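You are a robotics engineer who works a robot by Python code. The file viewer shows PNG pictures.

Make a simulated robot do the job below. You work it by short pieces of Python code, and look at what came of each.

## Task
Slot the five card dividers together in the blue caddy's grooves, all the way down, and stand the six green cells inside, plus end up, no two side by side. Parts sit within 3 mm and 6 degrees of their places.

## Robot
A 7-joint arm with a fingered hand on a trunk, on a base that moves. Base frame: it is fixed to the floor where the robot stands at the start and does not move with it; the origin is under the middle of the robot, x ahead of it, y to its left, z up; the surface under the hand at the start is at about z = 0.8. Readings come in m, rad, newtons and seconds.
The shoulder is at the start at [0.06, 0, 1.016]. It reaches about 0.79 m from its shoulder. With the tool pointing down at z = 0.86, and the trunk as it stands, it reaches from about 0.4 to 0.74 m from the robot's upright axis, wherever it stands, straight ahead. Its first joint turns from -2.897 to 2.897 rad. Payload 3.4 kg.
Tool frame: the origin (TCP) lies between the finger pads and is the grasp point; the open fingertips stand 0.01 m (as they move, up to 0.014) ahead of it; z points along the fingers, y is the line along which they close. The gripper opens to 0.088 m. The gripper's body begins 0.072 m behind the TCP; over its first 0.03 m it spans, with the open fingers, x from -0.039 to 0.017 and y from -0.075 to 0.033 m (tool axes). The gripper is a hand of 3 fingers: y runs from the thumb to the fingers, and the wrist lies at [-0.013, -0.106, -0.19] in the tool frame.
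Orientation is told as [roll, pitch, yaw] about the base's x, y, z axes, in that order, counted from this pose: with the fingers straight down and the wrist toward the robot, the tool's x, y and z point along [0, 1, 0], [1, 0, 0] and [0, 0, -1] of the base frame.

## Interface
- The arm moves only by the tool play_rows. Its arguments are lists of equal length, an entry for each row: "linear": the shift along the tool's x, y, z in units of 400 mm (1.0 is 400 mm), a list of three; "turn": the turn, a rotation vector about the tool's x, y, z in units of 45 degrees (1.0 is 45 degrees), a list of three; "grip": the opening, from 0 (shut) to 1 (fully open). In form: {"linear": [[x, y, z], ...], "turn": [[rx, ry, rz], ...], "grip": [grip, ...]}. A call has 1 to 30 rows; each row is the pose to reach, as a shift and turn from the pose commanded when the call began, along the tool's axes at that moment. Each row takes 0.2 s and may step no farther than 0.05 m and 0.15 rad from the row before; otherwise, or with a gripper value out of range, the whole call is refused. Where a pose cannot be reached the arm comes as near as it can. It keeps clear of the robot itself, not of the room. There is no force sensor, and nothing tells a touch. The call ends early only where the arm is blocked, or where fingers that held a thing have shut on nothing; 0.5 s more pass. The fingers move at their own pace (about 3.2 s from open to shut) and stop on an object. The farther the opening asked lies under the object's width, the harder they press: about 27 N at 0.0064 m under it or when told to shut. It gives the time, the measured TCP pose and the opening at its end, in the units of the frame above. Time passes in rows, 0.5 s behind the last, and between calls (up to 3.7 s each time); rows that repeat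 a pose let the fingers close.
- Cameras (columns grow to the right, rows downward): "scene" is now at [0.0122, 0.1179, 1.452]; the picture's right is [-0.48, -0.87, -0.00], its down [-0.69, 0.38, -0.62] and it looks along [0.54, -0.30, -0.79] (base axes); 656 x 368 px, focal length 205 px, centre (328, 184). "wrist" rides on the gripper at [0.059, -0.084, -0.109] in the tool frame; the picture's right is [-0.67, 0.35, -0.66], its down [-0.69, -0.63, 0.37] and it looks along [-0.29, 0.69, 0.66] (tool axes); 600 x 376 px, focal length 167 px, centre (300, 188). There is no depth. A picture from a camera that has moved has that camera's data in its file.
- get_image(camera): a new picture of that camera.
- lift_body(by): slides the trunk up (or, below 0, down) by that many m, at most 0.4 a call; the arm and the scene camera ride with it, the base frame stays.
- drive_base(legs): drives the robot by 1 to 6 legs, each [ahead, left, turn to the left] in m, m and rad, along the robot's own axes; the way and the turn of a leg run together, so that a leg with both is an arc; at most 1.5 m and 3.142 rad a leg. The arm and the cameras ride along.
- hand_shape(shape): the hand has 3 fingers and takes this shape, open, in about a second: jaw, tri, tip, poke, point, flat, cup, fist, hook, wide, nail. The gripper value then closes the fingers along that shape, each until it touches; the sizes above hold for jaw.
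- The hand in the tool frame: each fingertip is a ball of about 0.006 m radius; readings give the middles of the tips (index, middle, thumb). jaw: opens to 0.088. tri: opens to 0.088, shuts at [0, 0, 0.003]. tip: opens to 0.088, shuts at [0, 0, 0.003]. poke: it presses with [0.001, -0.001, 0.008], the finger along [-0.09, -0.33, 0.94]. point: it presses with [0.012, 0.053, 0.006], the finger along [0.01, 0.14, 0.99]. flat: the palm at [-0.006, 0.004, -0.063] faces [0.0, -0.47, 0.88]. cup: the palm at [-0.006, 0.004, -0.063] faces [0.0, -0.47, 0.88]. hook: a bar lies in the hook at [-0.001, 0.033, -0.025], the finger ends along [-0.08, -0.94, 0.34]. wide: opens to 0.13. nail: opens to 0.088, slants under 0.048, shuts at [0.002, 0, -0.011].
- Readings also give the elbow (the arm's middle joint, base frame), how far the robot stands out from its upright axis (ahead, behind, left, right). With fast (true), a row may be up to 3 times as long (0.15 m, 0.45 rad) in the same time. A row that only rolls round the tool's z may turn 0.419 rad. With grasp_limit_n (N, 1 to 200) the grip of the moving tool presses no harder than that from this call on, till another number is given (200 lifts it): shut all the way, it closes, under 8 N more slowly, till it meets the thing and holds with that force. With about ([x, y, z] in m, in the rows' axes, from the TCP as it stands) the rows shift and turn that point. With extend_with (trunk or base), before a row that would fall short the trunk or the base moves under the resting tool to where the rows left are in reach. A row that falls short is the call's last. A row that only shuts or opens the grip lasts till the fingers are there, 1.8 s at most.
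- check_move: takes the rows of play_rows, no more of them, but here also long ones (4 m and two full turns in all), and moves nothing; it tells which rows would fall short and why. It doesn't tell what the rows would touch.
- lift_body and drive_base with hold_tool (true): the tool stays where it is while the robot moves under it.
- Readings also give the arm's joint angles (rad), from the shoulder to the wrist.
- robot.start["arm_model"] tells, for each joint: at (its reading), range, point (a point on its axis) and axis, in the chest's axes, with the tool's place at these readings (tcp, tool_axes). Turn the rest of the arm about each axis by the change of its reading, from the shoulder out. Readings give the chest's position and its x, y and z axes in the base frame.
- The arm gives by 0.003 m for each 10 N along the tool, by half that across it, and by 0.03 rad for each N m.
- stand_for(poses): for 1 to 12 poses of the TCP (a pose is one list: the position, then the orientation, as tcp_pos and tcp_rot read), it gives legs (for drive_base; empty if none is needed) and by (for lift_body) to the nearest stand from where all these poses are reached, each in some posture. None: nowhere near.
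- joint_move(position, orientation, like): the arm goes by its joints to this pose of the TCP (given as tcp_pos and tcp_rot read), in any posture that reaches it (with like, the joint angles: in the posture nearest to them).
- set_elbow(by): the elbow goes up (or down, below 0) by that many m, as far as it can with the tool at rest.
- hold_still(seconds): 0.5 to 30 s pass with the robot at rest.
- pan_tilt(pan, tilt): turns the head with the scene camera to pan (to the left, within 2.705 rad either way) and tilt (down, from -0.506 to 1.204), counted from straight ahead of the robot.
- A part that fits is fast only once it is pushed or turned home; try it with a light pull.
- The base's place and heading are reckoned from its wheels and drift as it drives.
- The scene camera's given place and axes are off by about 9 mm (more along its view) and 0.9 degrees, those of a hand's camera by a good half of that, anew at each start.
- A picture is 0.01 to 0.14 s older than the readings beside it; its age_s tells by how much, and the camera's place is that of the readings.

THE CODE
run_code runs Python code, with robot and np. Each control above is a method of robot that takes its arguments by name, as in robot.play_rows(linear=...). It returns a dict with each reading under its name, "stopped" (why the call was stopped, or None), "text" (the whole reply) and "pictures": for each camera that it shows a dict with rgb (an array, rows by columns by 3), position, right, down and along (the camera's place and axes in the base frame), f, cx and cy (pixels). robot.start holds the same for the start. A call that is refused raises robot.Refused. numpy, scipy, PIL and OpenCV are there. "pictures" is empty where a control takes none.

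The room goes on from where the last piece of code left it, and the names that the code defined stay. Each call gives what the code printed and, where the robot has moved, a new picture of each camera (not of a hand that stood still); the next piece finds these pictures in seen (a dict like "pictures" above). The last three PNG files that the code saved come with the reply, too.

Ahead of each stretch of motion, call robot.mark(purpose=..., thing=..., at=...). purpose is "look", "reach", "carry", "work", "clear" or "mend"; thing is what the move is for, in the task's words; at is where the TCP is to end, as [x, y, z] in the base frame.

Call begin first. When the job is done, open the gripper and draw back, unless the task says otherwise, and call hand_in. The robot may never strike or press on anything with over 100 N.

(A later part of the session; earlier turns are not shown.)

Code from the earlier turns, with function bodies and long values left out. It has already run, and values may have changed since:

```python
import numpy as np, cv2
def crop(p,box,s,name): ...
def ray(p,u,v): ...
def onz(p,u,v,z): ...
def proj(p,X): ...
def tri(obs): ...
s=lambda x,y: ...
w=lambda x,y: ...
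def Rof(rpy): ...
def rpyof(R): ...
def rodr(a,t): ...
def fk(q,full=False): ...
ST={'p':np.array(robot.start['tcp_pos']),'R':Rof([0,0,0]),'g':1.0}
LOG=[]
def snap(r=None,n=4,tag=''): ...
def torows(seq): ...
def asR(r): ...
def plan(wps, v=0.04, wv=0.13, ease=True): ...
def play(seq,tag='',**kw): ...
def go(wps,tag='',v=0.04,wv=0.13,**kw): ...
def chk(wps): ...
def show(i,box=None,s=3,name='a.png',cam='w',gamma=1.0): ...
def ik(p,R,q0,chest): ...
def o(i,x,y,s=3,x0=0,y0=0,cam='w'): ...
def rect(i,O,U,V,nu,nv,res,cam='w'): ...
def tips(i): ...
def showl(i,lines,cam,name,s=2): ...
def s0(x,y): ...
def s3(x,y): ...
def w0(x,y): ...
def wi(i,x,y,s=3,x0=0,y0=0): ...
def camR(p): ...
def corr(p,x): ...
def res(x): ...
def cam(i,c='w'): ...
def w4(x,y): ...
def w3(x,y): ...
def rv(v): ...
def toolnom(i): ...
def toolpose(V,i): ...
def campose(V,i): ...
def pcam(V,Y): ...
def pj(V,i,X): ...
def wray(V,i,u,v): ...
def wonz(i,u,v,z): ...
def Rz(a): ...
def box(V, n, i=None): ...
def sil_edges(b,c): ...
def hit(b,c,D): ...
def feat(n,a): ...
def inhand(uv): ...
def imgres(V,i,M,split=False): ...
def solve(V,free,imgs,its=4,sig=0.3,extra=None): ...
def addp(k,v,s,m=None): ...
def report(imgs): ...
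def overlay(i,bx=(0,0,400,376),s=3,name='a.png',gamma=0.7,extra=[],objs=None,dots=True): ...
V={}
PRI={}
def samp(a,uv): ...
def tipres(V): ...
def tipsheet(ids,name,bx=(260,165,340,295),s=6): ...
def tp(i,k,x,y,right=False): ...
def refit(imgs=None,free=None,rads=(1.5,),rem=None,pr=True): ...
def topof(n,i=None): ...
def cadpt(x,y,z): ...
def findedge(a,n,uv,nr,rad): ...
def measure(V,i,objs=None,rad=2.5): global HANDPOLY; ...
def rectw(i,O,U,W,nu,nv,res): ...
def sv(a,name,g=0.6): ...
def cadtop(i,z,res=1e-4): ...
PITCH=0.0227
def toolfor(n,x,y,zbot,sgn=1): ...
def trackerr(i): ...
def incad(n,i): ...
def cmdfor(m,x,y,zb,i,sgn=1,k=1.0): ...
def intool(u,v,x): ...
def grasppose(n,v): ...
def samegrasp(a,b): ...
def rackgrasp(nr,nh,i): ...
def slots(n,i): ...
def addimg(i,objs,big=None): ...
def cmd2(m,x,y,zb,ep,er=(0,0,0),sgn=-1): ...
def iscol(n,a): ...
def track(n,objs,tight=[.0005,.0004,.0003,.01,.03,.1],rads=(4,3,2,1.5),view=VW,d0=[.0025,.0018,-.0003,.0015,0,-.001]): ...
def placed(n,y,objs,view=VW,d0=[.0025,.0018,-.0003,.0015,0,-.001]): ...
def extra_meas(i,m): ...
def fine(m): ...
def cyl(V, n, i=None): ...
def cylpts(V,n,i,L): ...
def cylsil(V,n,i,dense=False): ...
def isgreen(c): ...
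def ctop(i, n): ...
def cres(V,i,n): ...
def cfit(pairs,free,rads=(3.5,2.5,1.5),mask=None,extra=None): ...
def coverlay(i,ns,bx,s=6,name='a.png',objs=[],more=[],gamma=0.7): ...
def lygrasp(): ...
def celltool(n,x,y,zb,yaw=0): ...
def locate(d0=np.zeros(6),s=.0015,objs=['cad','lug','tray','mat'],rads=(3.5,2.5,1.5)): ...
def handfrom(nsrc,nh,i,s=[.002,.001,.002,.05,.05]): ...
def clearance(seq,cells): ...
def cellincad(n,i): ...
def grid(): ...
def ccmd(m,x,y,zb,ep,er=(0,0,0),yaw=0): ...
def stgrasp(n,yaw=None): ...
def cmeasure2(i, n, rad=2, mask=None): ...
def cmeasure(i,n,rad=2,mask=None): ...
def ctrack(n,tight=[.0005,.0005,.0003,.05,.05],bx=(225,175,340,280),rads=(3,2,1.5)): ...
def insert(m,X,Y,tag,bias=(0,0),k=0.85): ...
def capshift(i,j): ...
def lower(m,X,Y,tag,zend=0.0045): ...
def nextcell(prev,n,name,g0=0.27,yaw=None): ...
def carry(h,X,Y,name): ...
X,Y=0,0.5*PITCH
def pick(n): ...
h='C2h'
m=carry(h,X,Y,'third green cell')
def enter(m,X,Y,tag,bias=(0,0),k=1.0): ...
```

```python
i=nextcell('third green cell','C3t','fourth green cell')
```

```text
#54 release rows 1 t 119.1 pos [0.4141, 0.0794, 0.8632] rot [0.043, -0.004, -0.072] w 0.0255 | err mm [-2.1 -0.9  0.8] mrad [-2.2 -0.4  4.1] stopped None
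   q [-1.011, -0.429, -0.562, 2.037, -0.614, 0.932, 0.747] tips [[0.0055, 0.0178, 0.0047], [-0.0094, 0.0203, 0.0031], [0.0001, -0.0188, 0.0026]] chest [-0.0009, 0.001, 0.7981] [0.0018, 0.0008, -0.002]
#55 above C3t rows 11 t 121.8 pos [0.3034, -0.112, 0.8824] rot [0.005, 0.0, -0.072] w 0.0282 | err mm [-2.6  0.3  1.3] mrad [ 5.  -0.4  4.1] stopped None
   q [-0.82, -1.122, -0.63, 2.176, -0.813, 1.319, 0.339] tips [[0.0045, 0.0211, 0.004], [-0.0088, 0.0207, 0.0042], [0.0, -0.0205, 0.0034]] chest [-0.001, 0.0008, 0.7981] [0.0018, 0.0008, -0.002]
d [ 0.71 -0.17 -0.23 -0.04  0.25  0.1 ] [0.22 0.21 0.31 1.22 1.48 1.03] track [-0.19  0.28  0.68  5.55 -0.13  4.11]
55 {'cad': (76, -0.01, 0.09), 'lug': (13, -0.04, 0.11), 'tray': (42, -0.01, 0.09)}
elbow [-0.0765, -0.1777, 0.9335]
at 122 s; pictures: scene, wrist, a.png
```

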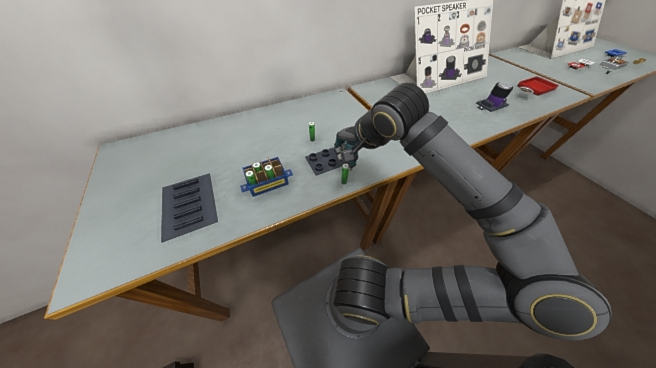

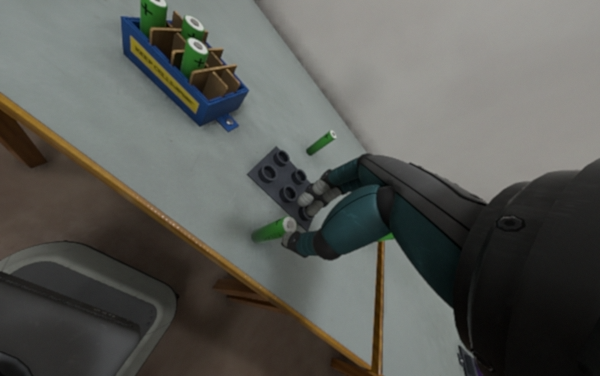

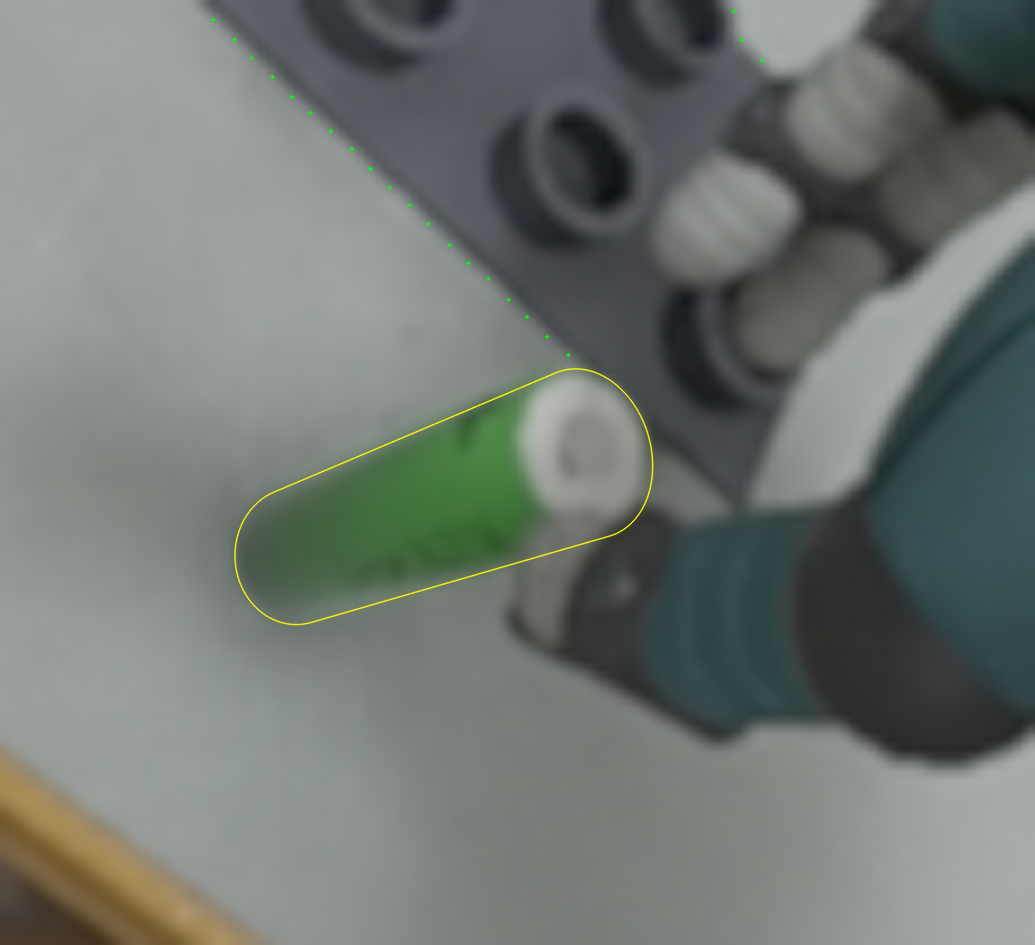

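```python
X,Y=0,-1.5*PITCH
h=pick('C3t');m=carry(h,X,Y,'fourth green cell')
```

```text
#56 grasp C3t rows 4 t 124.4 pos [0.3036, -0.1144, 0.858] rot [0.005, 0.002, -0.072] w 0.0102 | err mm [-2.5 -1.9 -0.6] mrad [5.1 1.6 4.1] stopped None
   q [-0.826, -1.175, -0.665, 2.258, -0.869, 1.29, 0.368] tips [[0.0049, 0.0102, 0.0036], [-0.009, 0.0104, 0.0045], [-0.001, -0.014, 0.0018]] chest [-0.001, 0.0008, 0.7977] [0.0018, 0.0008, -0.002]
d [1.71 1.05 0.14 0.35 1.01 0.4 ] [0.23 0.18 0.29 1.15 1.51 1.03] track [ 0.13 -0.17 -0.88  6.45  2.74  4.78]
56 {'cad': (64, 0.0, 0.09), 'lug': (13, -0.12, 0.23), 'tray': (39, 0.01, 0.13)}
before [-0.57 -1.11  5.88 -6.23 -3.21]
[-0.0002 -0.0013  0.0059 -0.0062 -0.0032]
#57 C3h above caddy rows 12 t 127.3 pos [0.4145, 0.0354, 0.9159] rot [0.005, 0.002, -0.072] w 0.0078 | err mm [ 0.3  0.4 -1.2] mrad [-1.3 -1.1  4.1] stopped None
   q [-1.145, -0.525, -0.677, 1.869, -0.681, 1.15, 0.628] tips [[0.0042, 0.0105, 0.0038], [-0.0107, 0.0092, 0.0033], [-0.0006, -0.0144, 0.0028]] chest [-0.0008, 0.001, 0.798] [0.0018, 0.0008, -0.002]
d [-0.58  0.45  0.69 -0.65  0.96 -0.91] [0.11 0.07 0.07 0.38 0.83 0.25] track [ 0.28  0.59 -0.91 -1.64 -1.91  3.25]
57 {'cad': (48, -0.01, 0.13), 'lug': (22, 0.01, 0.24), 'tray': (71, -0.01, 0.11), 'mat': (137, -0.0, 0.09)}
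C3h57 [ -0.33  -1.5    5.91 -43.4    4.73] [0.44 0.28 0.3  5.47 8.07]
   C3h57 33 0.29
C3h57 bottom [  0.05 -37.    58.57] top [  0.42 -34.51 122.74]
at 127 s; pictures: scene, wrist, c.png, a.png
```

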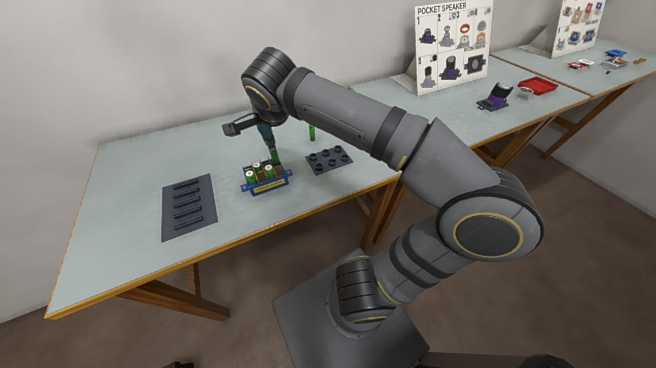

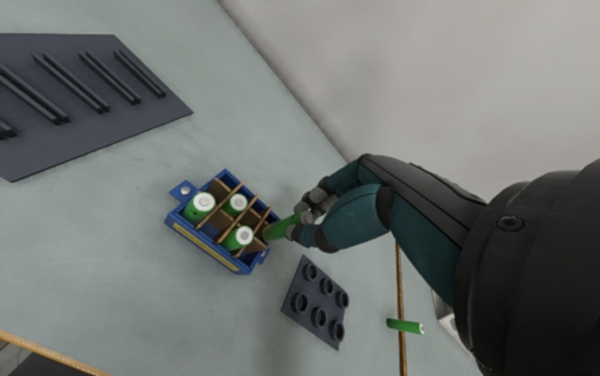

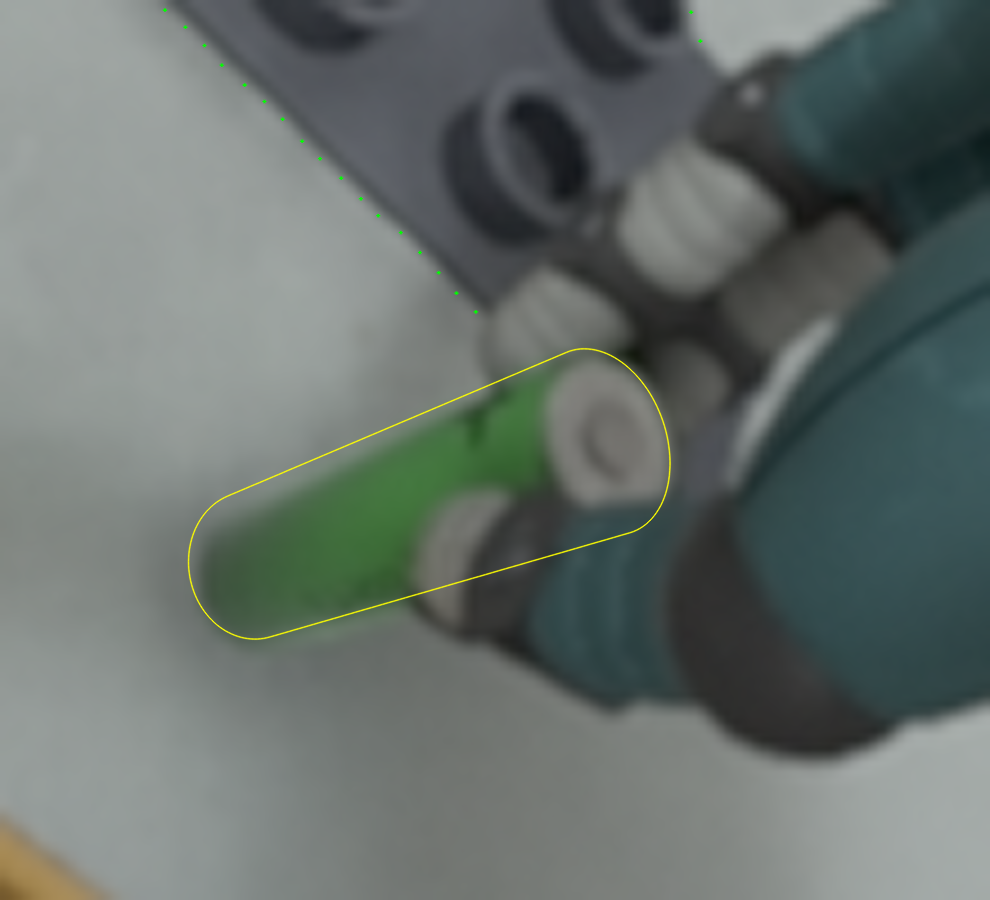

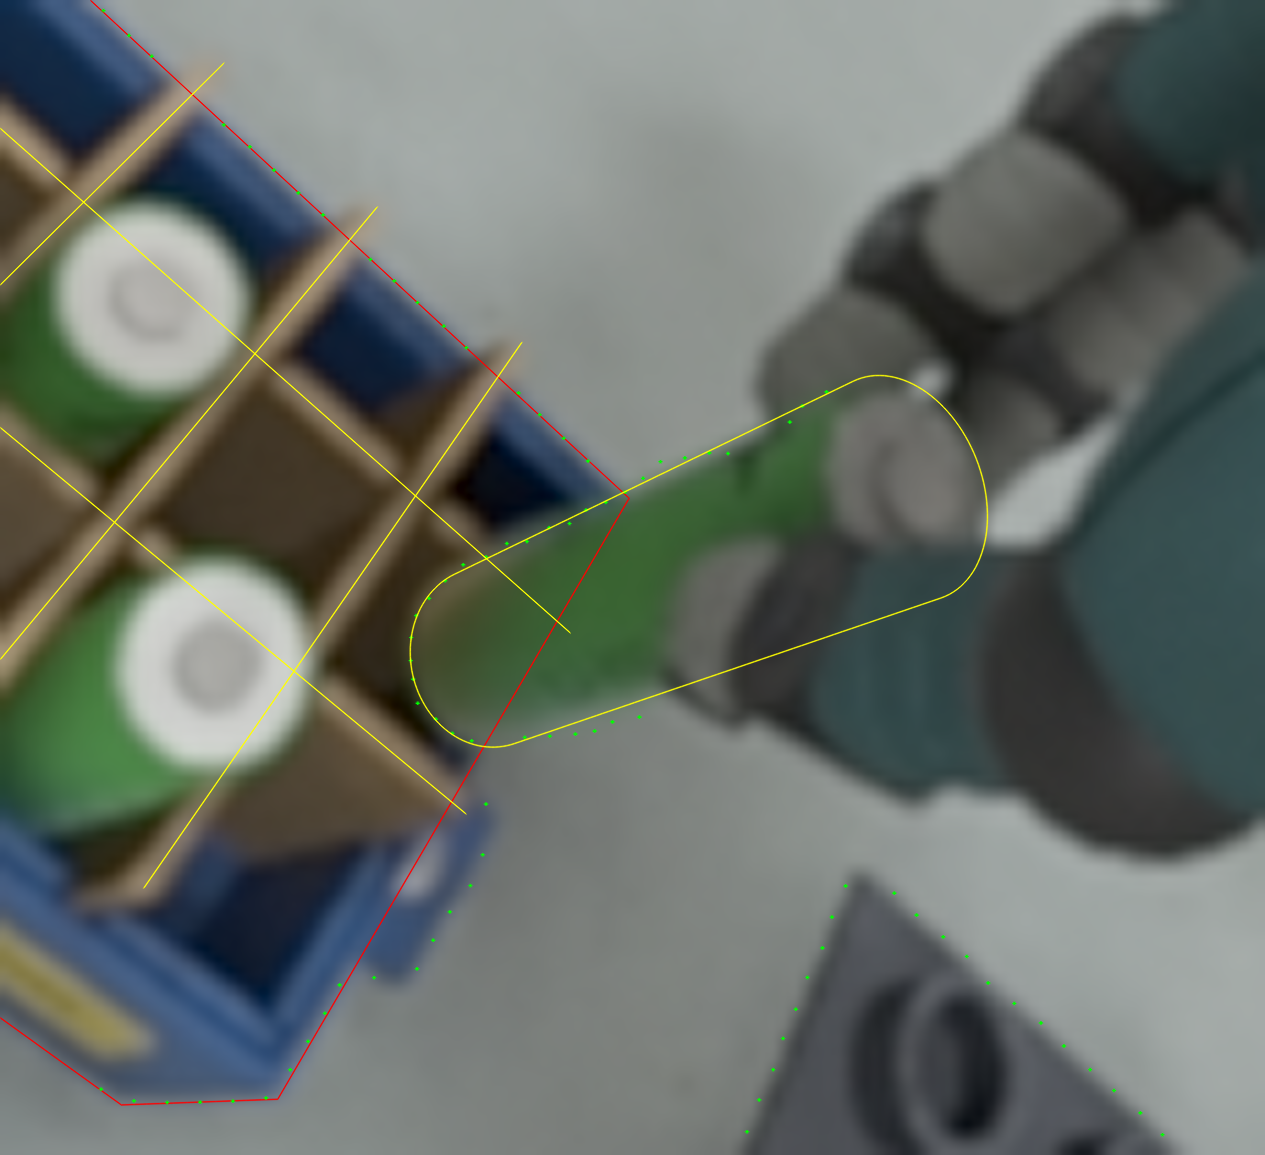

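```python
if enter(m,X,Y,'C3',bias=(0.0001,-0.0006)): print(lower(m,X,Y,'C3',zend=0.0045))
```

```text
C3h57 bottom [  0.05 -37.    58.57] top [  0.42 -34.51 122.74]
#58 C3 entering rows 5 t 128.8 pos [0.4129, 0.036, 0.9048] rot [0.046, -0.003, -0.073] w 0.0093 | err mm [-1.   0.9  0.1] mrad [ 1.1 -0.5  3.1] stopped None
   q [-1.127, -0.557, -0.681, 1.927, -0.674, 1.096, 0.648] tips [[0.0042, 0.0105, 0.0038], [-0.0107, 0.0092, 0.0033], [-0.0013, -0.0137, 0.0015]] chest [-0.0008, 0.0009, 0.798] [0.0018, 0.0008, -0.002]
d [ 0.8   0.31 -0.05 -0.45  0.23 -0.4 ] [0.09 0.06 0.07 0.35 0.78 0.23] track [-0.22  1.38 -0.17  3.34  0.2   2.95]
58 {'cad': (51, -0.03, 0.13), 'lug': (20, 0.04, 0.14), 'tray': (72, -0.03, 0.11), 'mat': (139, -0.0, 0.07)}
C3h57 bottom [ -0.62 -33.66  46.7 ] top [ -0.45 -33.97 110.92]
cap shift px 0.7000000000000033
at 129 s; pictures: scene, wrist, a.png
```

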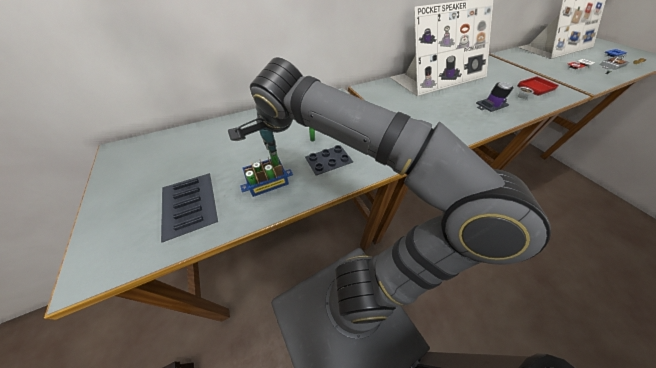

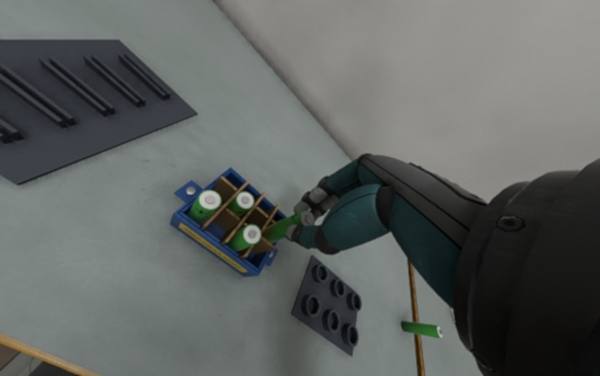

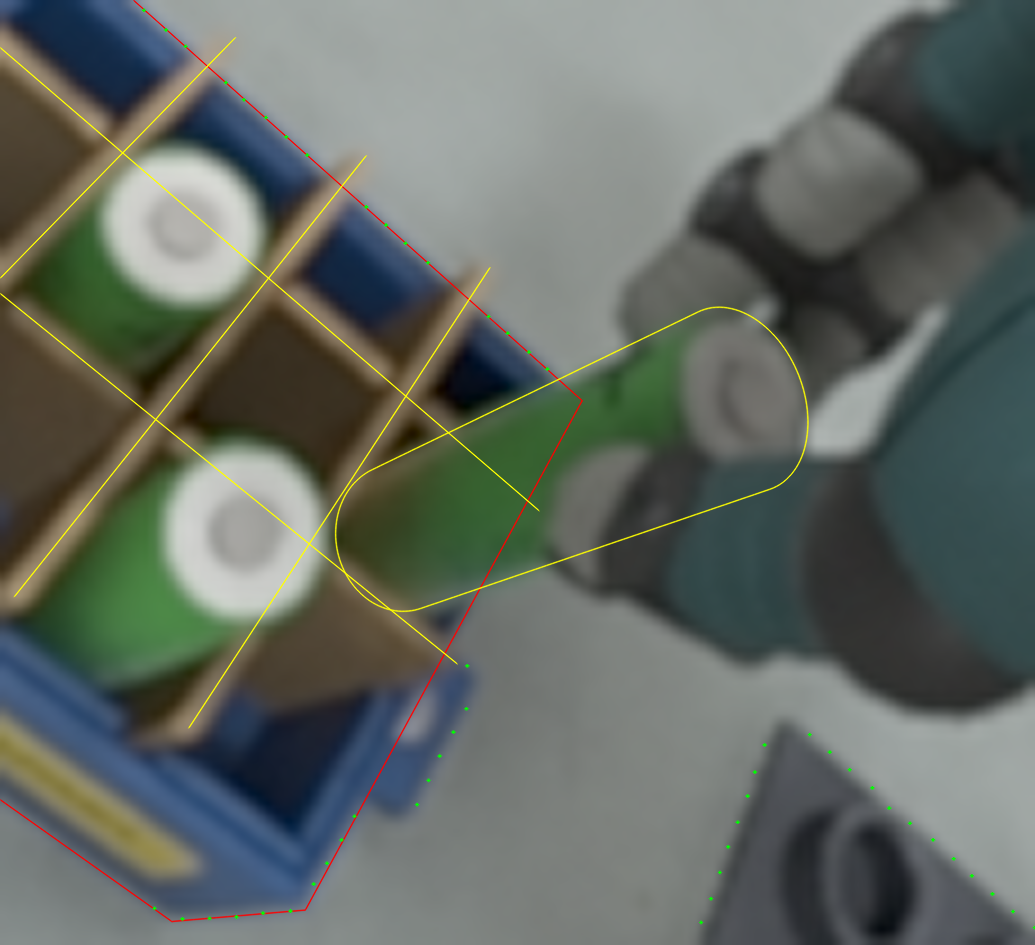

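```python
print(lower(m,X,Y+0.0005,'C3',zend=0.004))
```

```text
C3h57 bottom [ -0.62 -33.66  46.7 ] top [ -0.45 -33.97 110.92]
#59 C3 down rows 7 t 130.6 pos [0.4138, 0.0351, 0.8614] rot [0.048, -0.005, -0.073] w 0.0094 | err mm [-0.5 -0.3 -0.6] mrad [ 2.9 -2.6  3.1] stopped None
   q [-1.108, -0.574, -0.707, 2.068, -0.724, 0.979, 0.707] tips [[0.0042, 0.0105, 0.0038], [-0.01, 0.0084, 0.0029], [-0.0013, -0.0137, 0.0015]] chest [-0.001, 0.0009, 0.7979] [0.0018, 0.0008, -0.002]
d [ 0.09  0.41  0.93 -0.22  0.32  0.97] [0.05 0.06 0.05 0.39 0.64 0.31] track [-0.14  0.7   0.87  3.72 -2.79  3.32]
59 {'cad': (81, 0.0, 0.13), 'lug': (21, 0.26, 0.39), 'tray': (78, -0.04, 0.14), 'mat': (108, 0.01, 0.09)}
C3h57 bottom [  0.04 -33.96   5.04] top [  0.02 -34.31  69.26]
cap shift px -0.09999999999999742
True
at 131 s; pictures: scene, wrist, b.png
```

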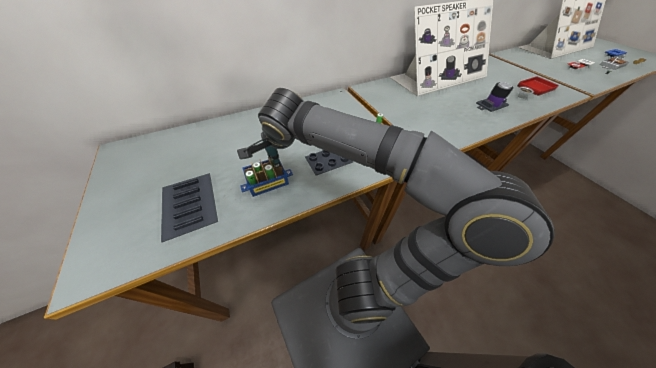

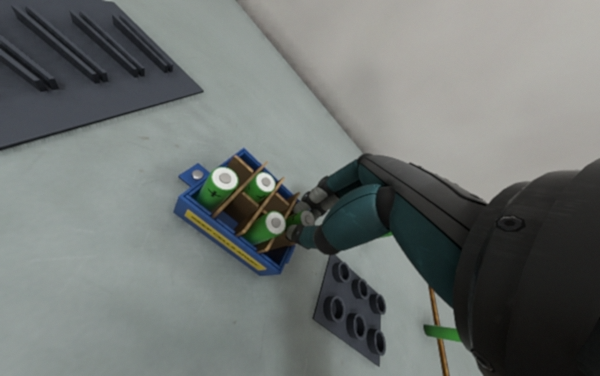

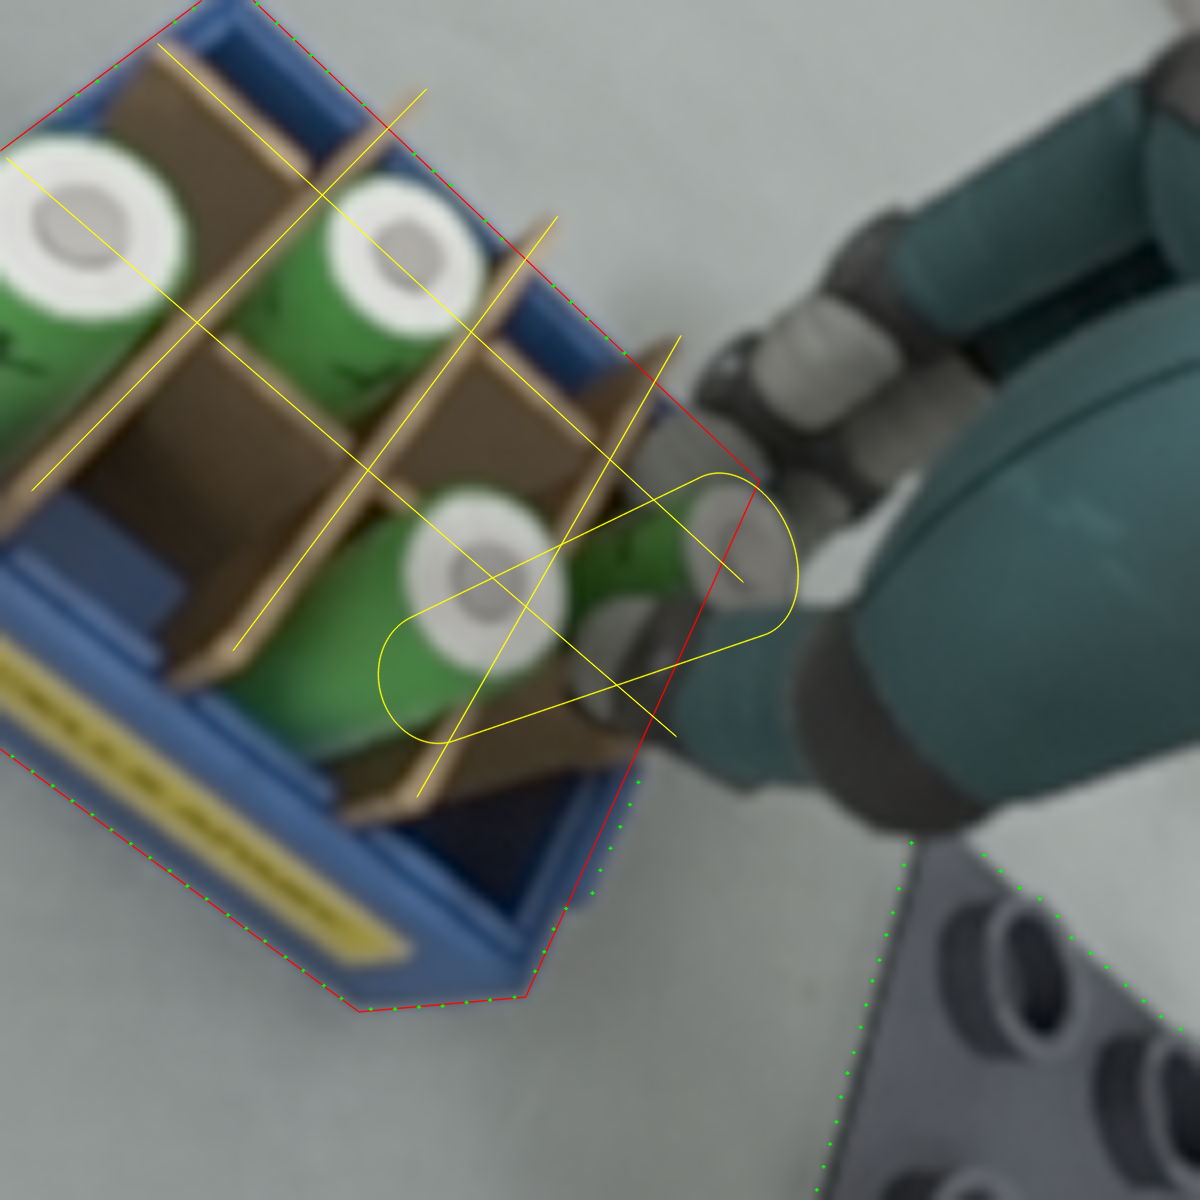

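```python
i=nextcell('fourth green cell','C4t','fifth green cell')
```

```text
#60 release rows 1 t 132.0 pos [0.4119, 0.0357, 0.8609] rot [0.046, -0.002, -0.074] w 0.0245 | err mm [-2.4  0.3 -1.1] mrad [1.1 0.5 2.1] stopped None
   q [-1.108, -0.574, -0.709, 2.072, -0.724, 0.976, 0.707] tips [[0.005, 0.0179, 0.0035], [-0.009, 0.0198, 0.0029], [-0.0002, -0.0185, 0.0031]] chest [-0.0008, 0.0009, 0.7977] [0.0018, 0.0008, -0.002]
#61 above C4t rows 9 t 134.4 pos [0.5093, -0.1197, 0.8814] rot [-0.001, -0.003, -0.075] w 0.0284 | err mm [-0.2  0.1  0.3] mrad [-1.2 -2.9  1.1] stopped None
   q [-1.574, -0.548, -1.47, 1.56, -0.663, 0.995, 0.19] tips [[0.0048, 0.0211, 0.002], [-0.0094, 0.0215, 0.0024], [0.0007, -0.0216, 0.0025]] chest [0.0006, -0.0006, 0.7992] [0.0018, 0.0008, -0.002]
d [ 0.4  -0.11 -0.11  0.2  -1.44 -0.59] [0.12 0.11 0.19 1.16 1.34 0.37] track [ 0.87  0.22  0.34 -1.12 -3.79  0.14]
61 {'cad': (33, -0.05, 0.16), 'lug': (22, 1.37, 2.02), 'tray': (105, -0.02, 0.16)}
elbow [0.0919, -0.1332, 1.0222]
at 134 s; pictures: scene, wrist, a.png
```

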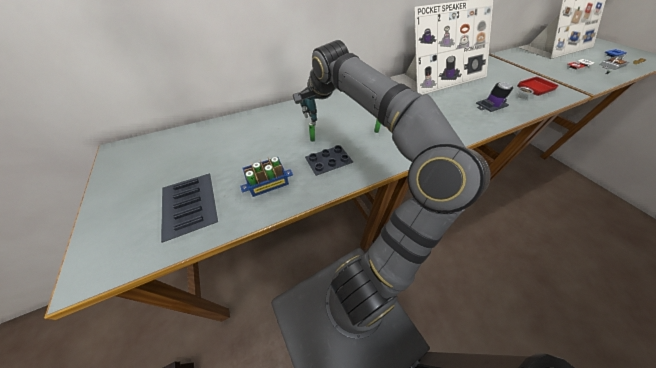

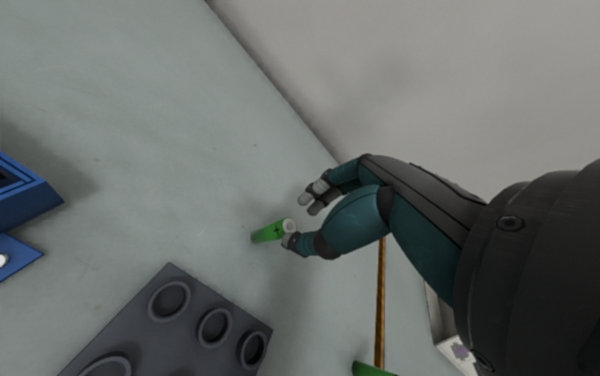

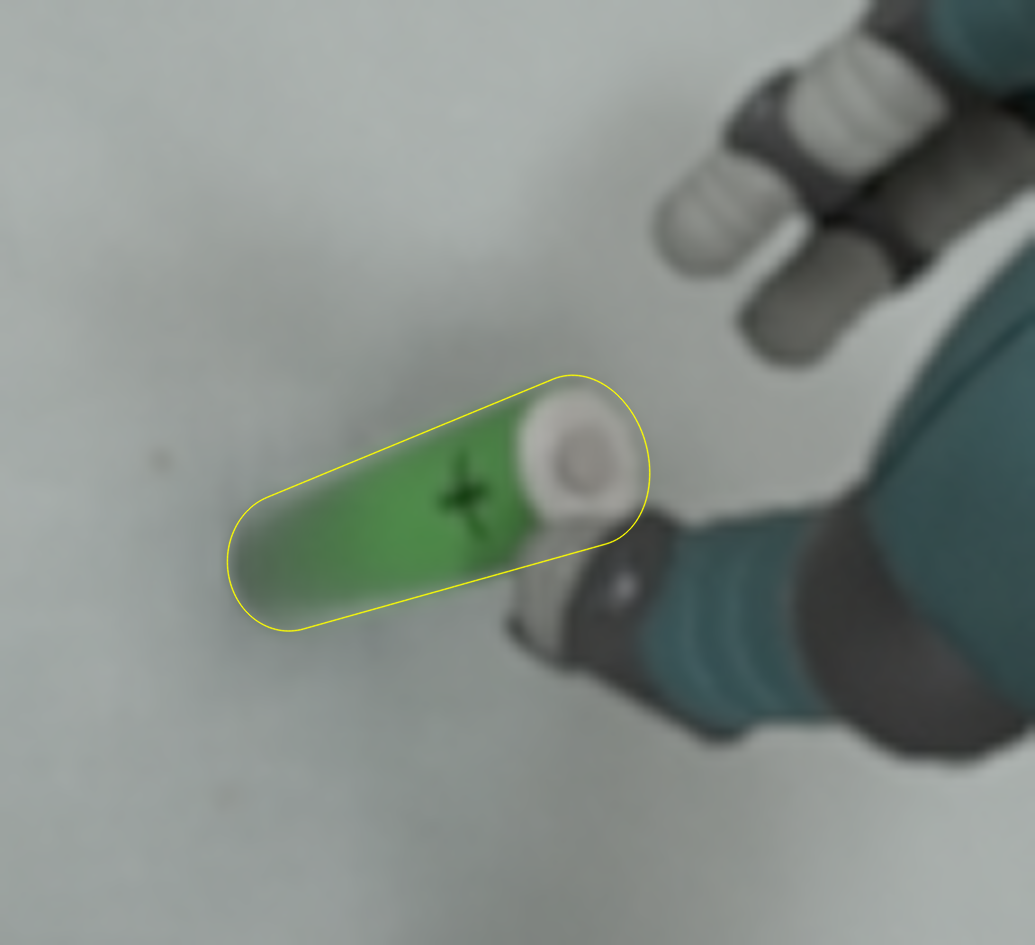

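```python
X,Y=PITCH,-0.5*PITCH
h=pick('C4t');V[h][3]=-0.025;m=carry(h,X,Y,'fifth green cell')
```

```text
#62 grasp C4t rows 4 t 136.9 pos [0.5092, -0.1179, 0.8576] rot [-0.001, -0.003, -0.075] w 0.0109 | err mm [ 0.2  2.  -1. ] mrad [-1.2 -2.9  1.1] stopped None
   q [-1.543, -0.55, -1.475, 1.644, -0.675, 0.922, 0.211] tips [[0.0049, 0.0119, 0.0027], [-0.011, 0.0123, 0.0035], [0.0001, -0.0116, 0.0026]] chest [0.0007, -0.0006, 0.7991] [0.0018, 0.0008, -0.002]
d [ 0.01 -0.14 -0.27 -0.44 -1.07 -0.57] [0.09 0.08 0.23 1.36 1.32 0.36] track [ 0.11  1.47 -0.95 -1.21 -4.05  0.4 ]
62 {'cad': (25, -0.11, 0.2), 'lug': (16, 2.07, 3.06), 'tray': (104, -0.03, 0.14)}
before [ 0.15 -2.79  5.94  0.9   4.13]
[ 0.0013 -0.0013  0.0059  0.0009  0.0041]
#63 C4h above caddy rows 12 t 139.8 pos [0.4371, 0.0559, 0.9169] rot [0.024, 0.0, -0.077] w 0.0126 | err mm [-0.1 -0.2 -0.2] mrad [-0.7  4.2 -0.9] stopped None
   q [-1.251, -0.435, -0.773, 1.794, -0.653, 1.115, 0.648] tips [[0.0049, 0.0119, 0.0027], [-0.011, 0.0123, 0.0035], [-0.0005, -0.0123, 0.0024]] chest [0.0006, -0.0005, 0.7991] [0.0018, 0.0008, -0.002]
d [-0.37 -0.1   0.28  0.84  1.31 -0.49] [0.11 0.07 0.07 0.38 0.86 0.24] track [-0.2   0.14  0.38  0.36  4.82 -1.21]
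63 {'cad': (48, 0.05, 0.18), 'lug': (22, -0.08, 0.15), 'tray': (70, -0.01, 0.12), 'mat': (140, 0.0, 0.09)}
C4h63 [ 1.1  -1.46  6.   -2.9  -9.32] [0.43 0.29 0.3  5.65 8.08]
   C4h63 31 0.26
C4h63 bottom [ 23.29 -10.84  59.85] top [ 22.74 -12.26 124.05]
at 140 s; pictures: scene, wrist, c.png, a.png
```

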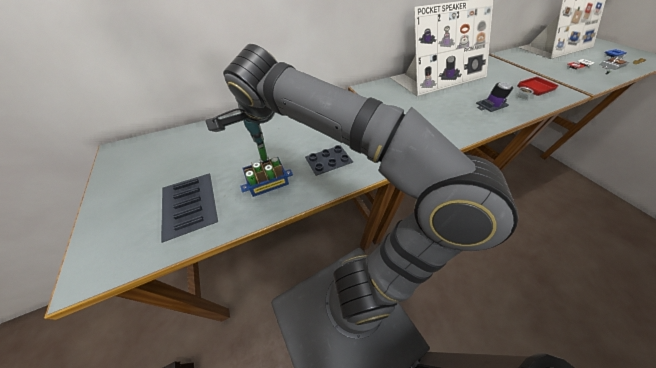

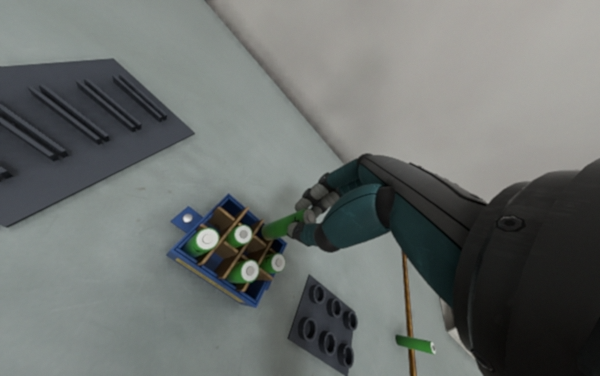

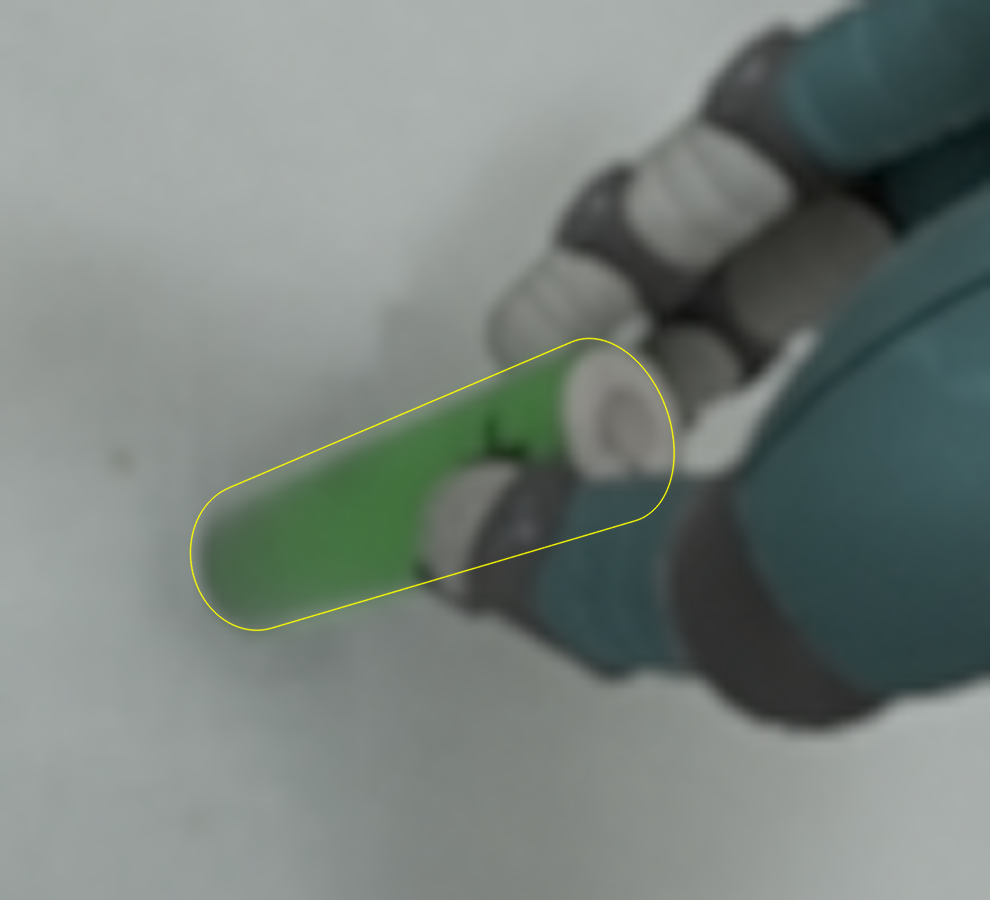

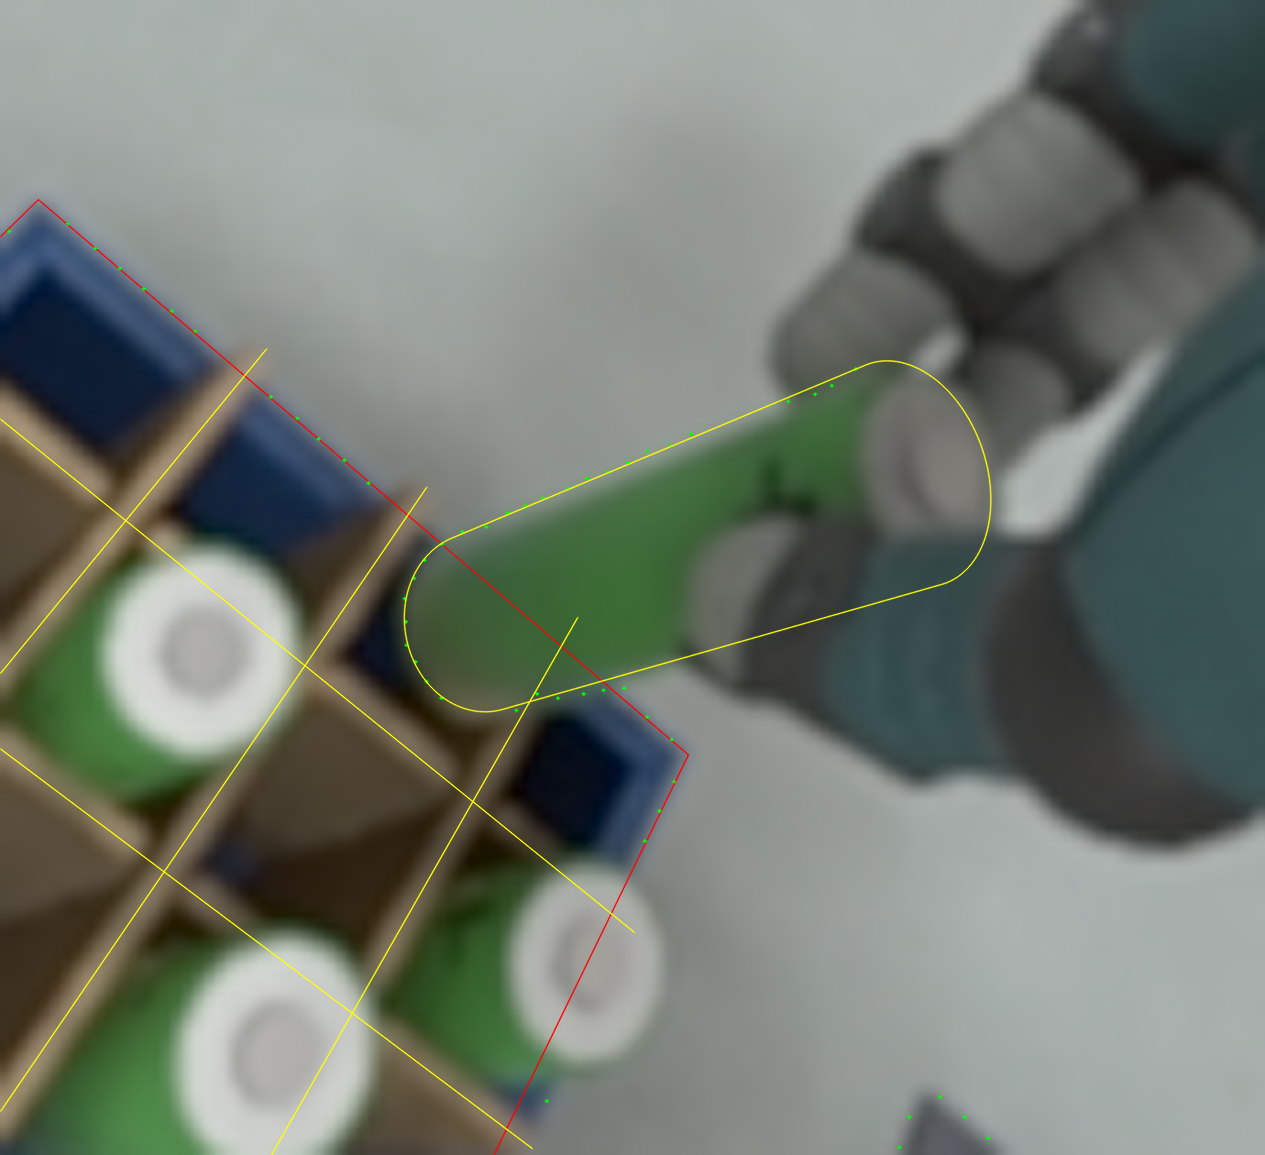

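```python
if enter(m,X,Y,'C4',bias=(0.0006,-0.0001)): print(lower(m,X,Y+0.0002,'C4',zend=0.004))
```

```text
C4h63 bottom [ 23.29 -10.84  59.85] top [ 22.74 -12.26 124.05]
#64 C4 entering rows 5 t 141.3 pos [0.4368, 0.0567, 0.9033] rot [0.008, 0.006, -0.077] w 0.0126 | err mm [-0.9 -0.   0.1] mrad [ 5.2  1.1 -0.9] stopped None
   q [-1.241, -0.422, -0.775, 1.834, -0.66, 1.086, 0.661] tips [[0.0049, 0.0119, 0.0027], [-0.011, 0.0123, 0.0035], [-0.0005, -0.0123, 0.0024]] chest [0.0006, -0.0005, 0.7991] [0.0018, 0.0008, -0.002]
d [ 0.59  0.23  0.07 -0.29 -0.08 -0.47] [0.1  0.07 0.06 0.38 0.82 0.23] track [-0.45  1.05 -0.39  6.51  1.27 -1.17]
64 {'cad': (53, 0.0, 0.19), 'lug': (19, -0.06, 0.13), 'tray': (69, -0.02, 0.12), 'mat': (146, 0.0, 0.09)}
C4h63 bottom [ 23.16 -10.2   45.23] top [ 22.96 -10.61 109.44]
cap shift px 2.6645352591003757e-15
C4h63 bottom [ 23.16 -10.2   45.23] top [ 22.96 -10.61 109.44]
#65 C4 down rows 7 t 143.0 pos [0.438, 0.0583, 0.8623] rot [0.008, 0.005, -0.076] w 0.0125 | err mm [0.5 2.  0.3] mrad [5.1 0.1 0.1] stopped None
   q [-1.225, -0.433, -0.796, 1.969, -0.705, 0.969, 0.724] tips [[0.0049, 0.0119, 0.0027], [-0.0098, 0.0122, 0.0031], [-0.0005, -0.0123, 0.0024]] chest [0.0005, -0.0005, 0.7991] [0.0018, 0.0008, -0.002]
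d [-0.95 -0.6  -0.31 -0.33 -1.3  -0.3 ] [0.06 0.05 0.05 0.43 0.7  0.32] track [ 0.24  1.84  0.45  6.5  -1.67 -0.53]
65 {'cad': (60, 0.02, 0.17), 'lug': (23, 0.02, 0.16), 'tray': (65, -0.03, 0.11), 'mat': (117, 0.03, 0.08)}
C4h63 bottom [23.74 -9.78  4.84] top [ 23.36 -10.21  69.06]
cap shift px 0.20000000000000284
True
at 143 s; pictures: scene, wrist, a.png, b.png
```

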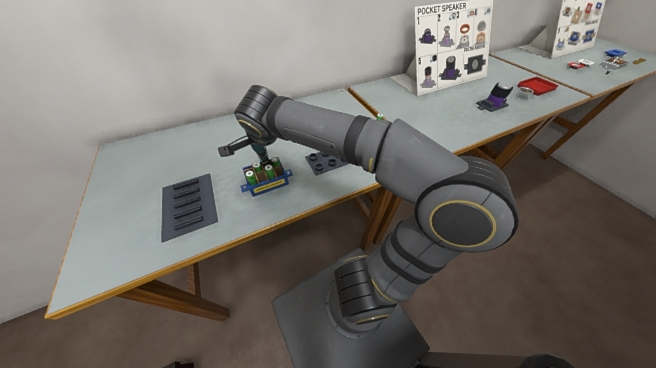

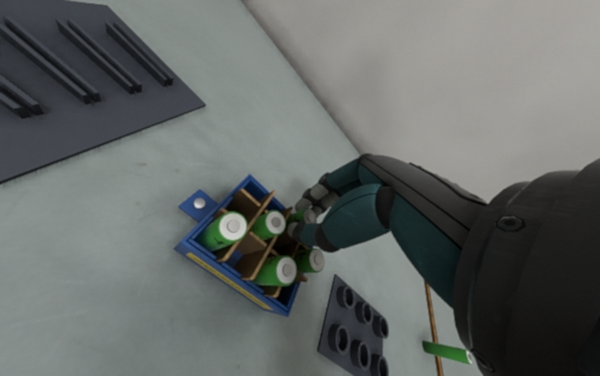

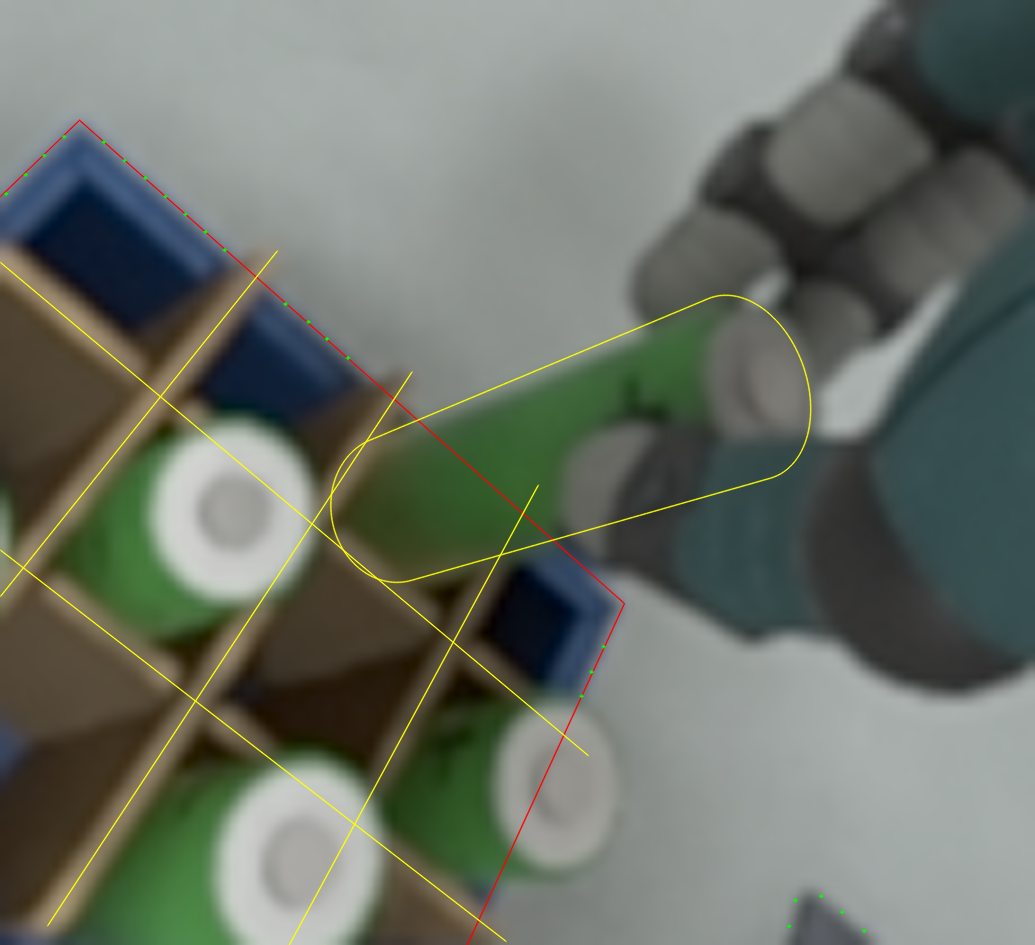

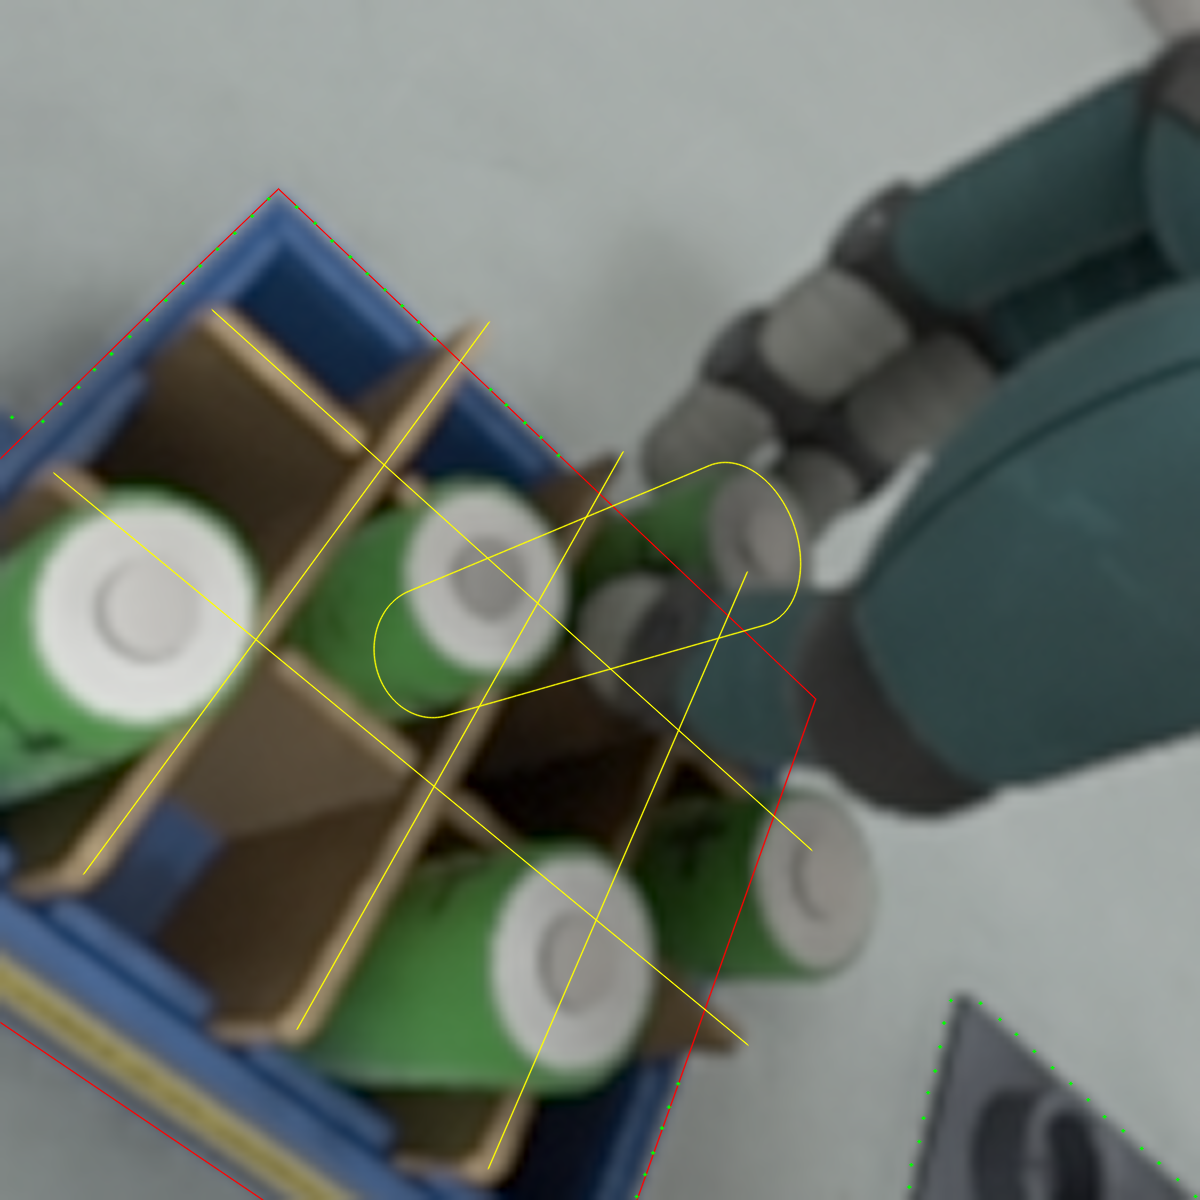

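```python
i=nextcell('fifth green cell','C5t','sixth green cell',g0=0.26)
```

```text
#66 release rows 1 t 144.3 pos [0.4366, 0.0571, 0.862] rot [0.009, 0.007, -0.077] w 0.0218 | err mm [-0.9  0.8 -0. ] mrad [ 6.2  2.  -0.9] stopped None
   q [-1.225, -0.433, -0.794, 1.97, -0.707, 0.969, 0.724] tips [[0.0046, 0.0159, 0.0026], [-0.0101, 0.0169, 0.0029], [-0.0013, -0.0179, 0.0035]] chest [0.0006, -0.0005, 0.7991] [0.0018, 0.0008, -0.002]
#67 above C5t rows 15 t 147.9 pos [0.4402, -0.3347, 0.8807] rot [-0.003, 0.001, -0.075] w 0.0301 | err mm [-0.7 -0.7 -0.4] mrad [-2.9  1.2  1.1] stopped None
   q [-1.475, -0.939, -1.452, 1.173, -0.829, 1.272, -0.284] tips [[0.0048, 0.0215, 0.003], [-0.009, 0.0204, 0.0031], [-0.0005, -0.023, 0.0032]] chest [0.0006, -0.0008, 0.799] [0.0018, 0.0008, -0.002]
d [ 0.57  0.24  0.35  0.73 -1.07  0.12] [0.58 0.59 1.29 1.67 1.64 0.95] track [ 0.19 -0.31  0.16  0.2  -0.28  1.  ]
67 {'tray': (97, -0.0, 0.09)}
elbow [0.0727, -0.2068, 0.9518]
at 148 s; pictures: scene, wrist, a.png
```

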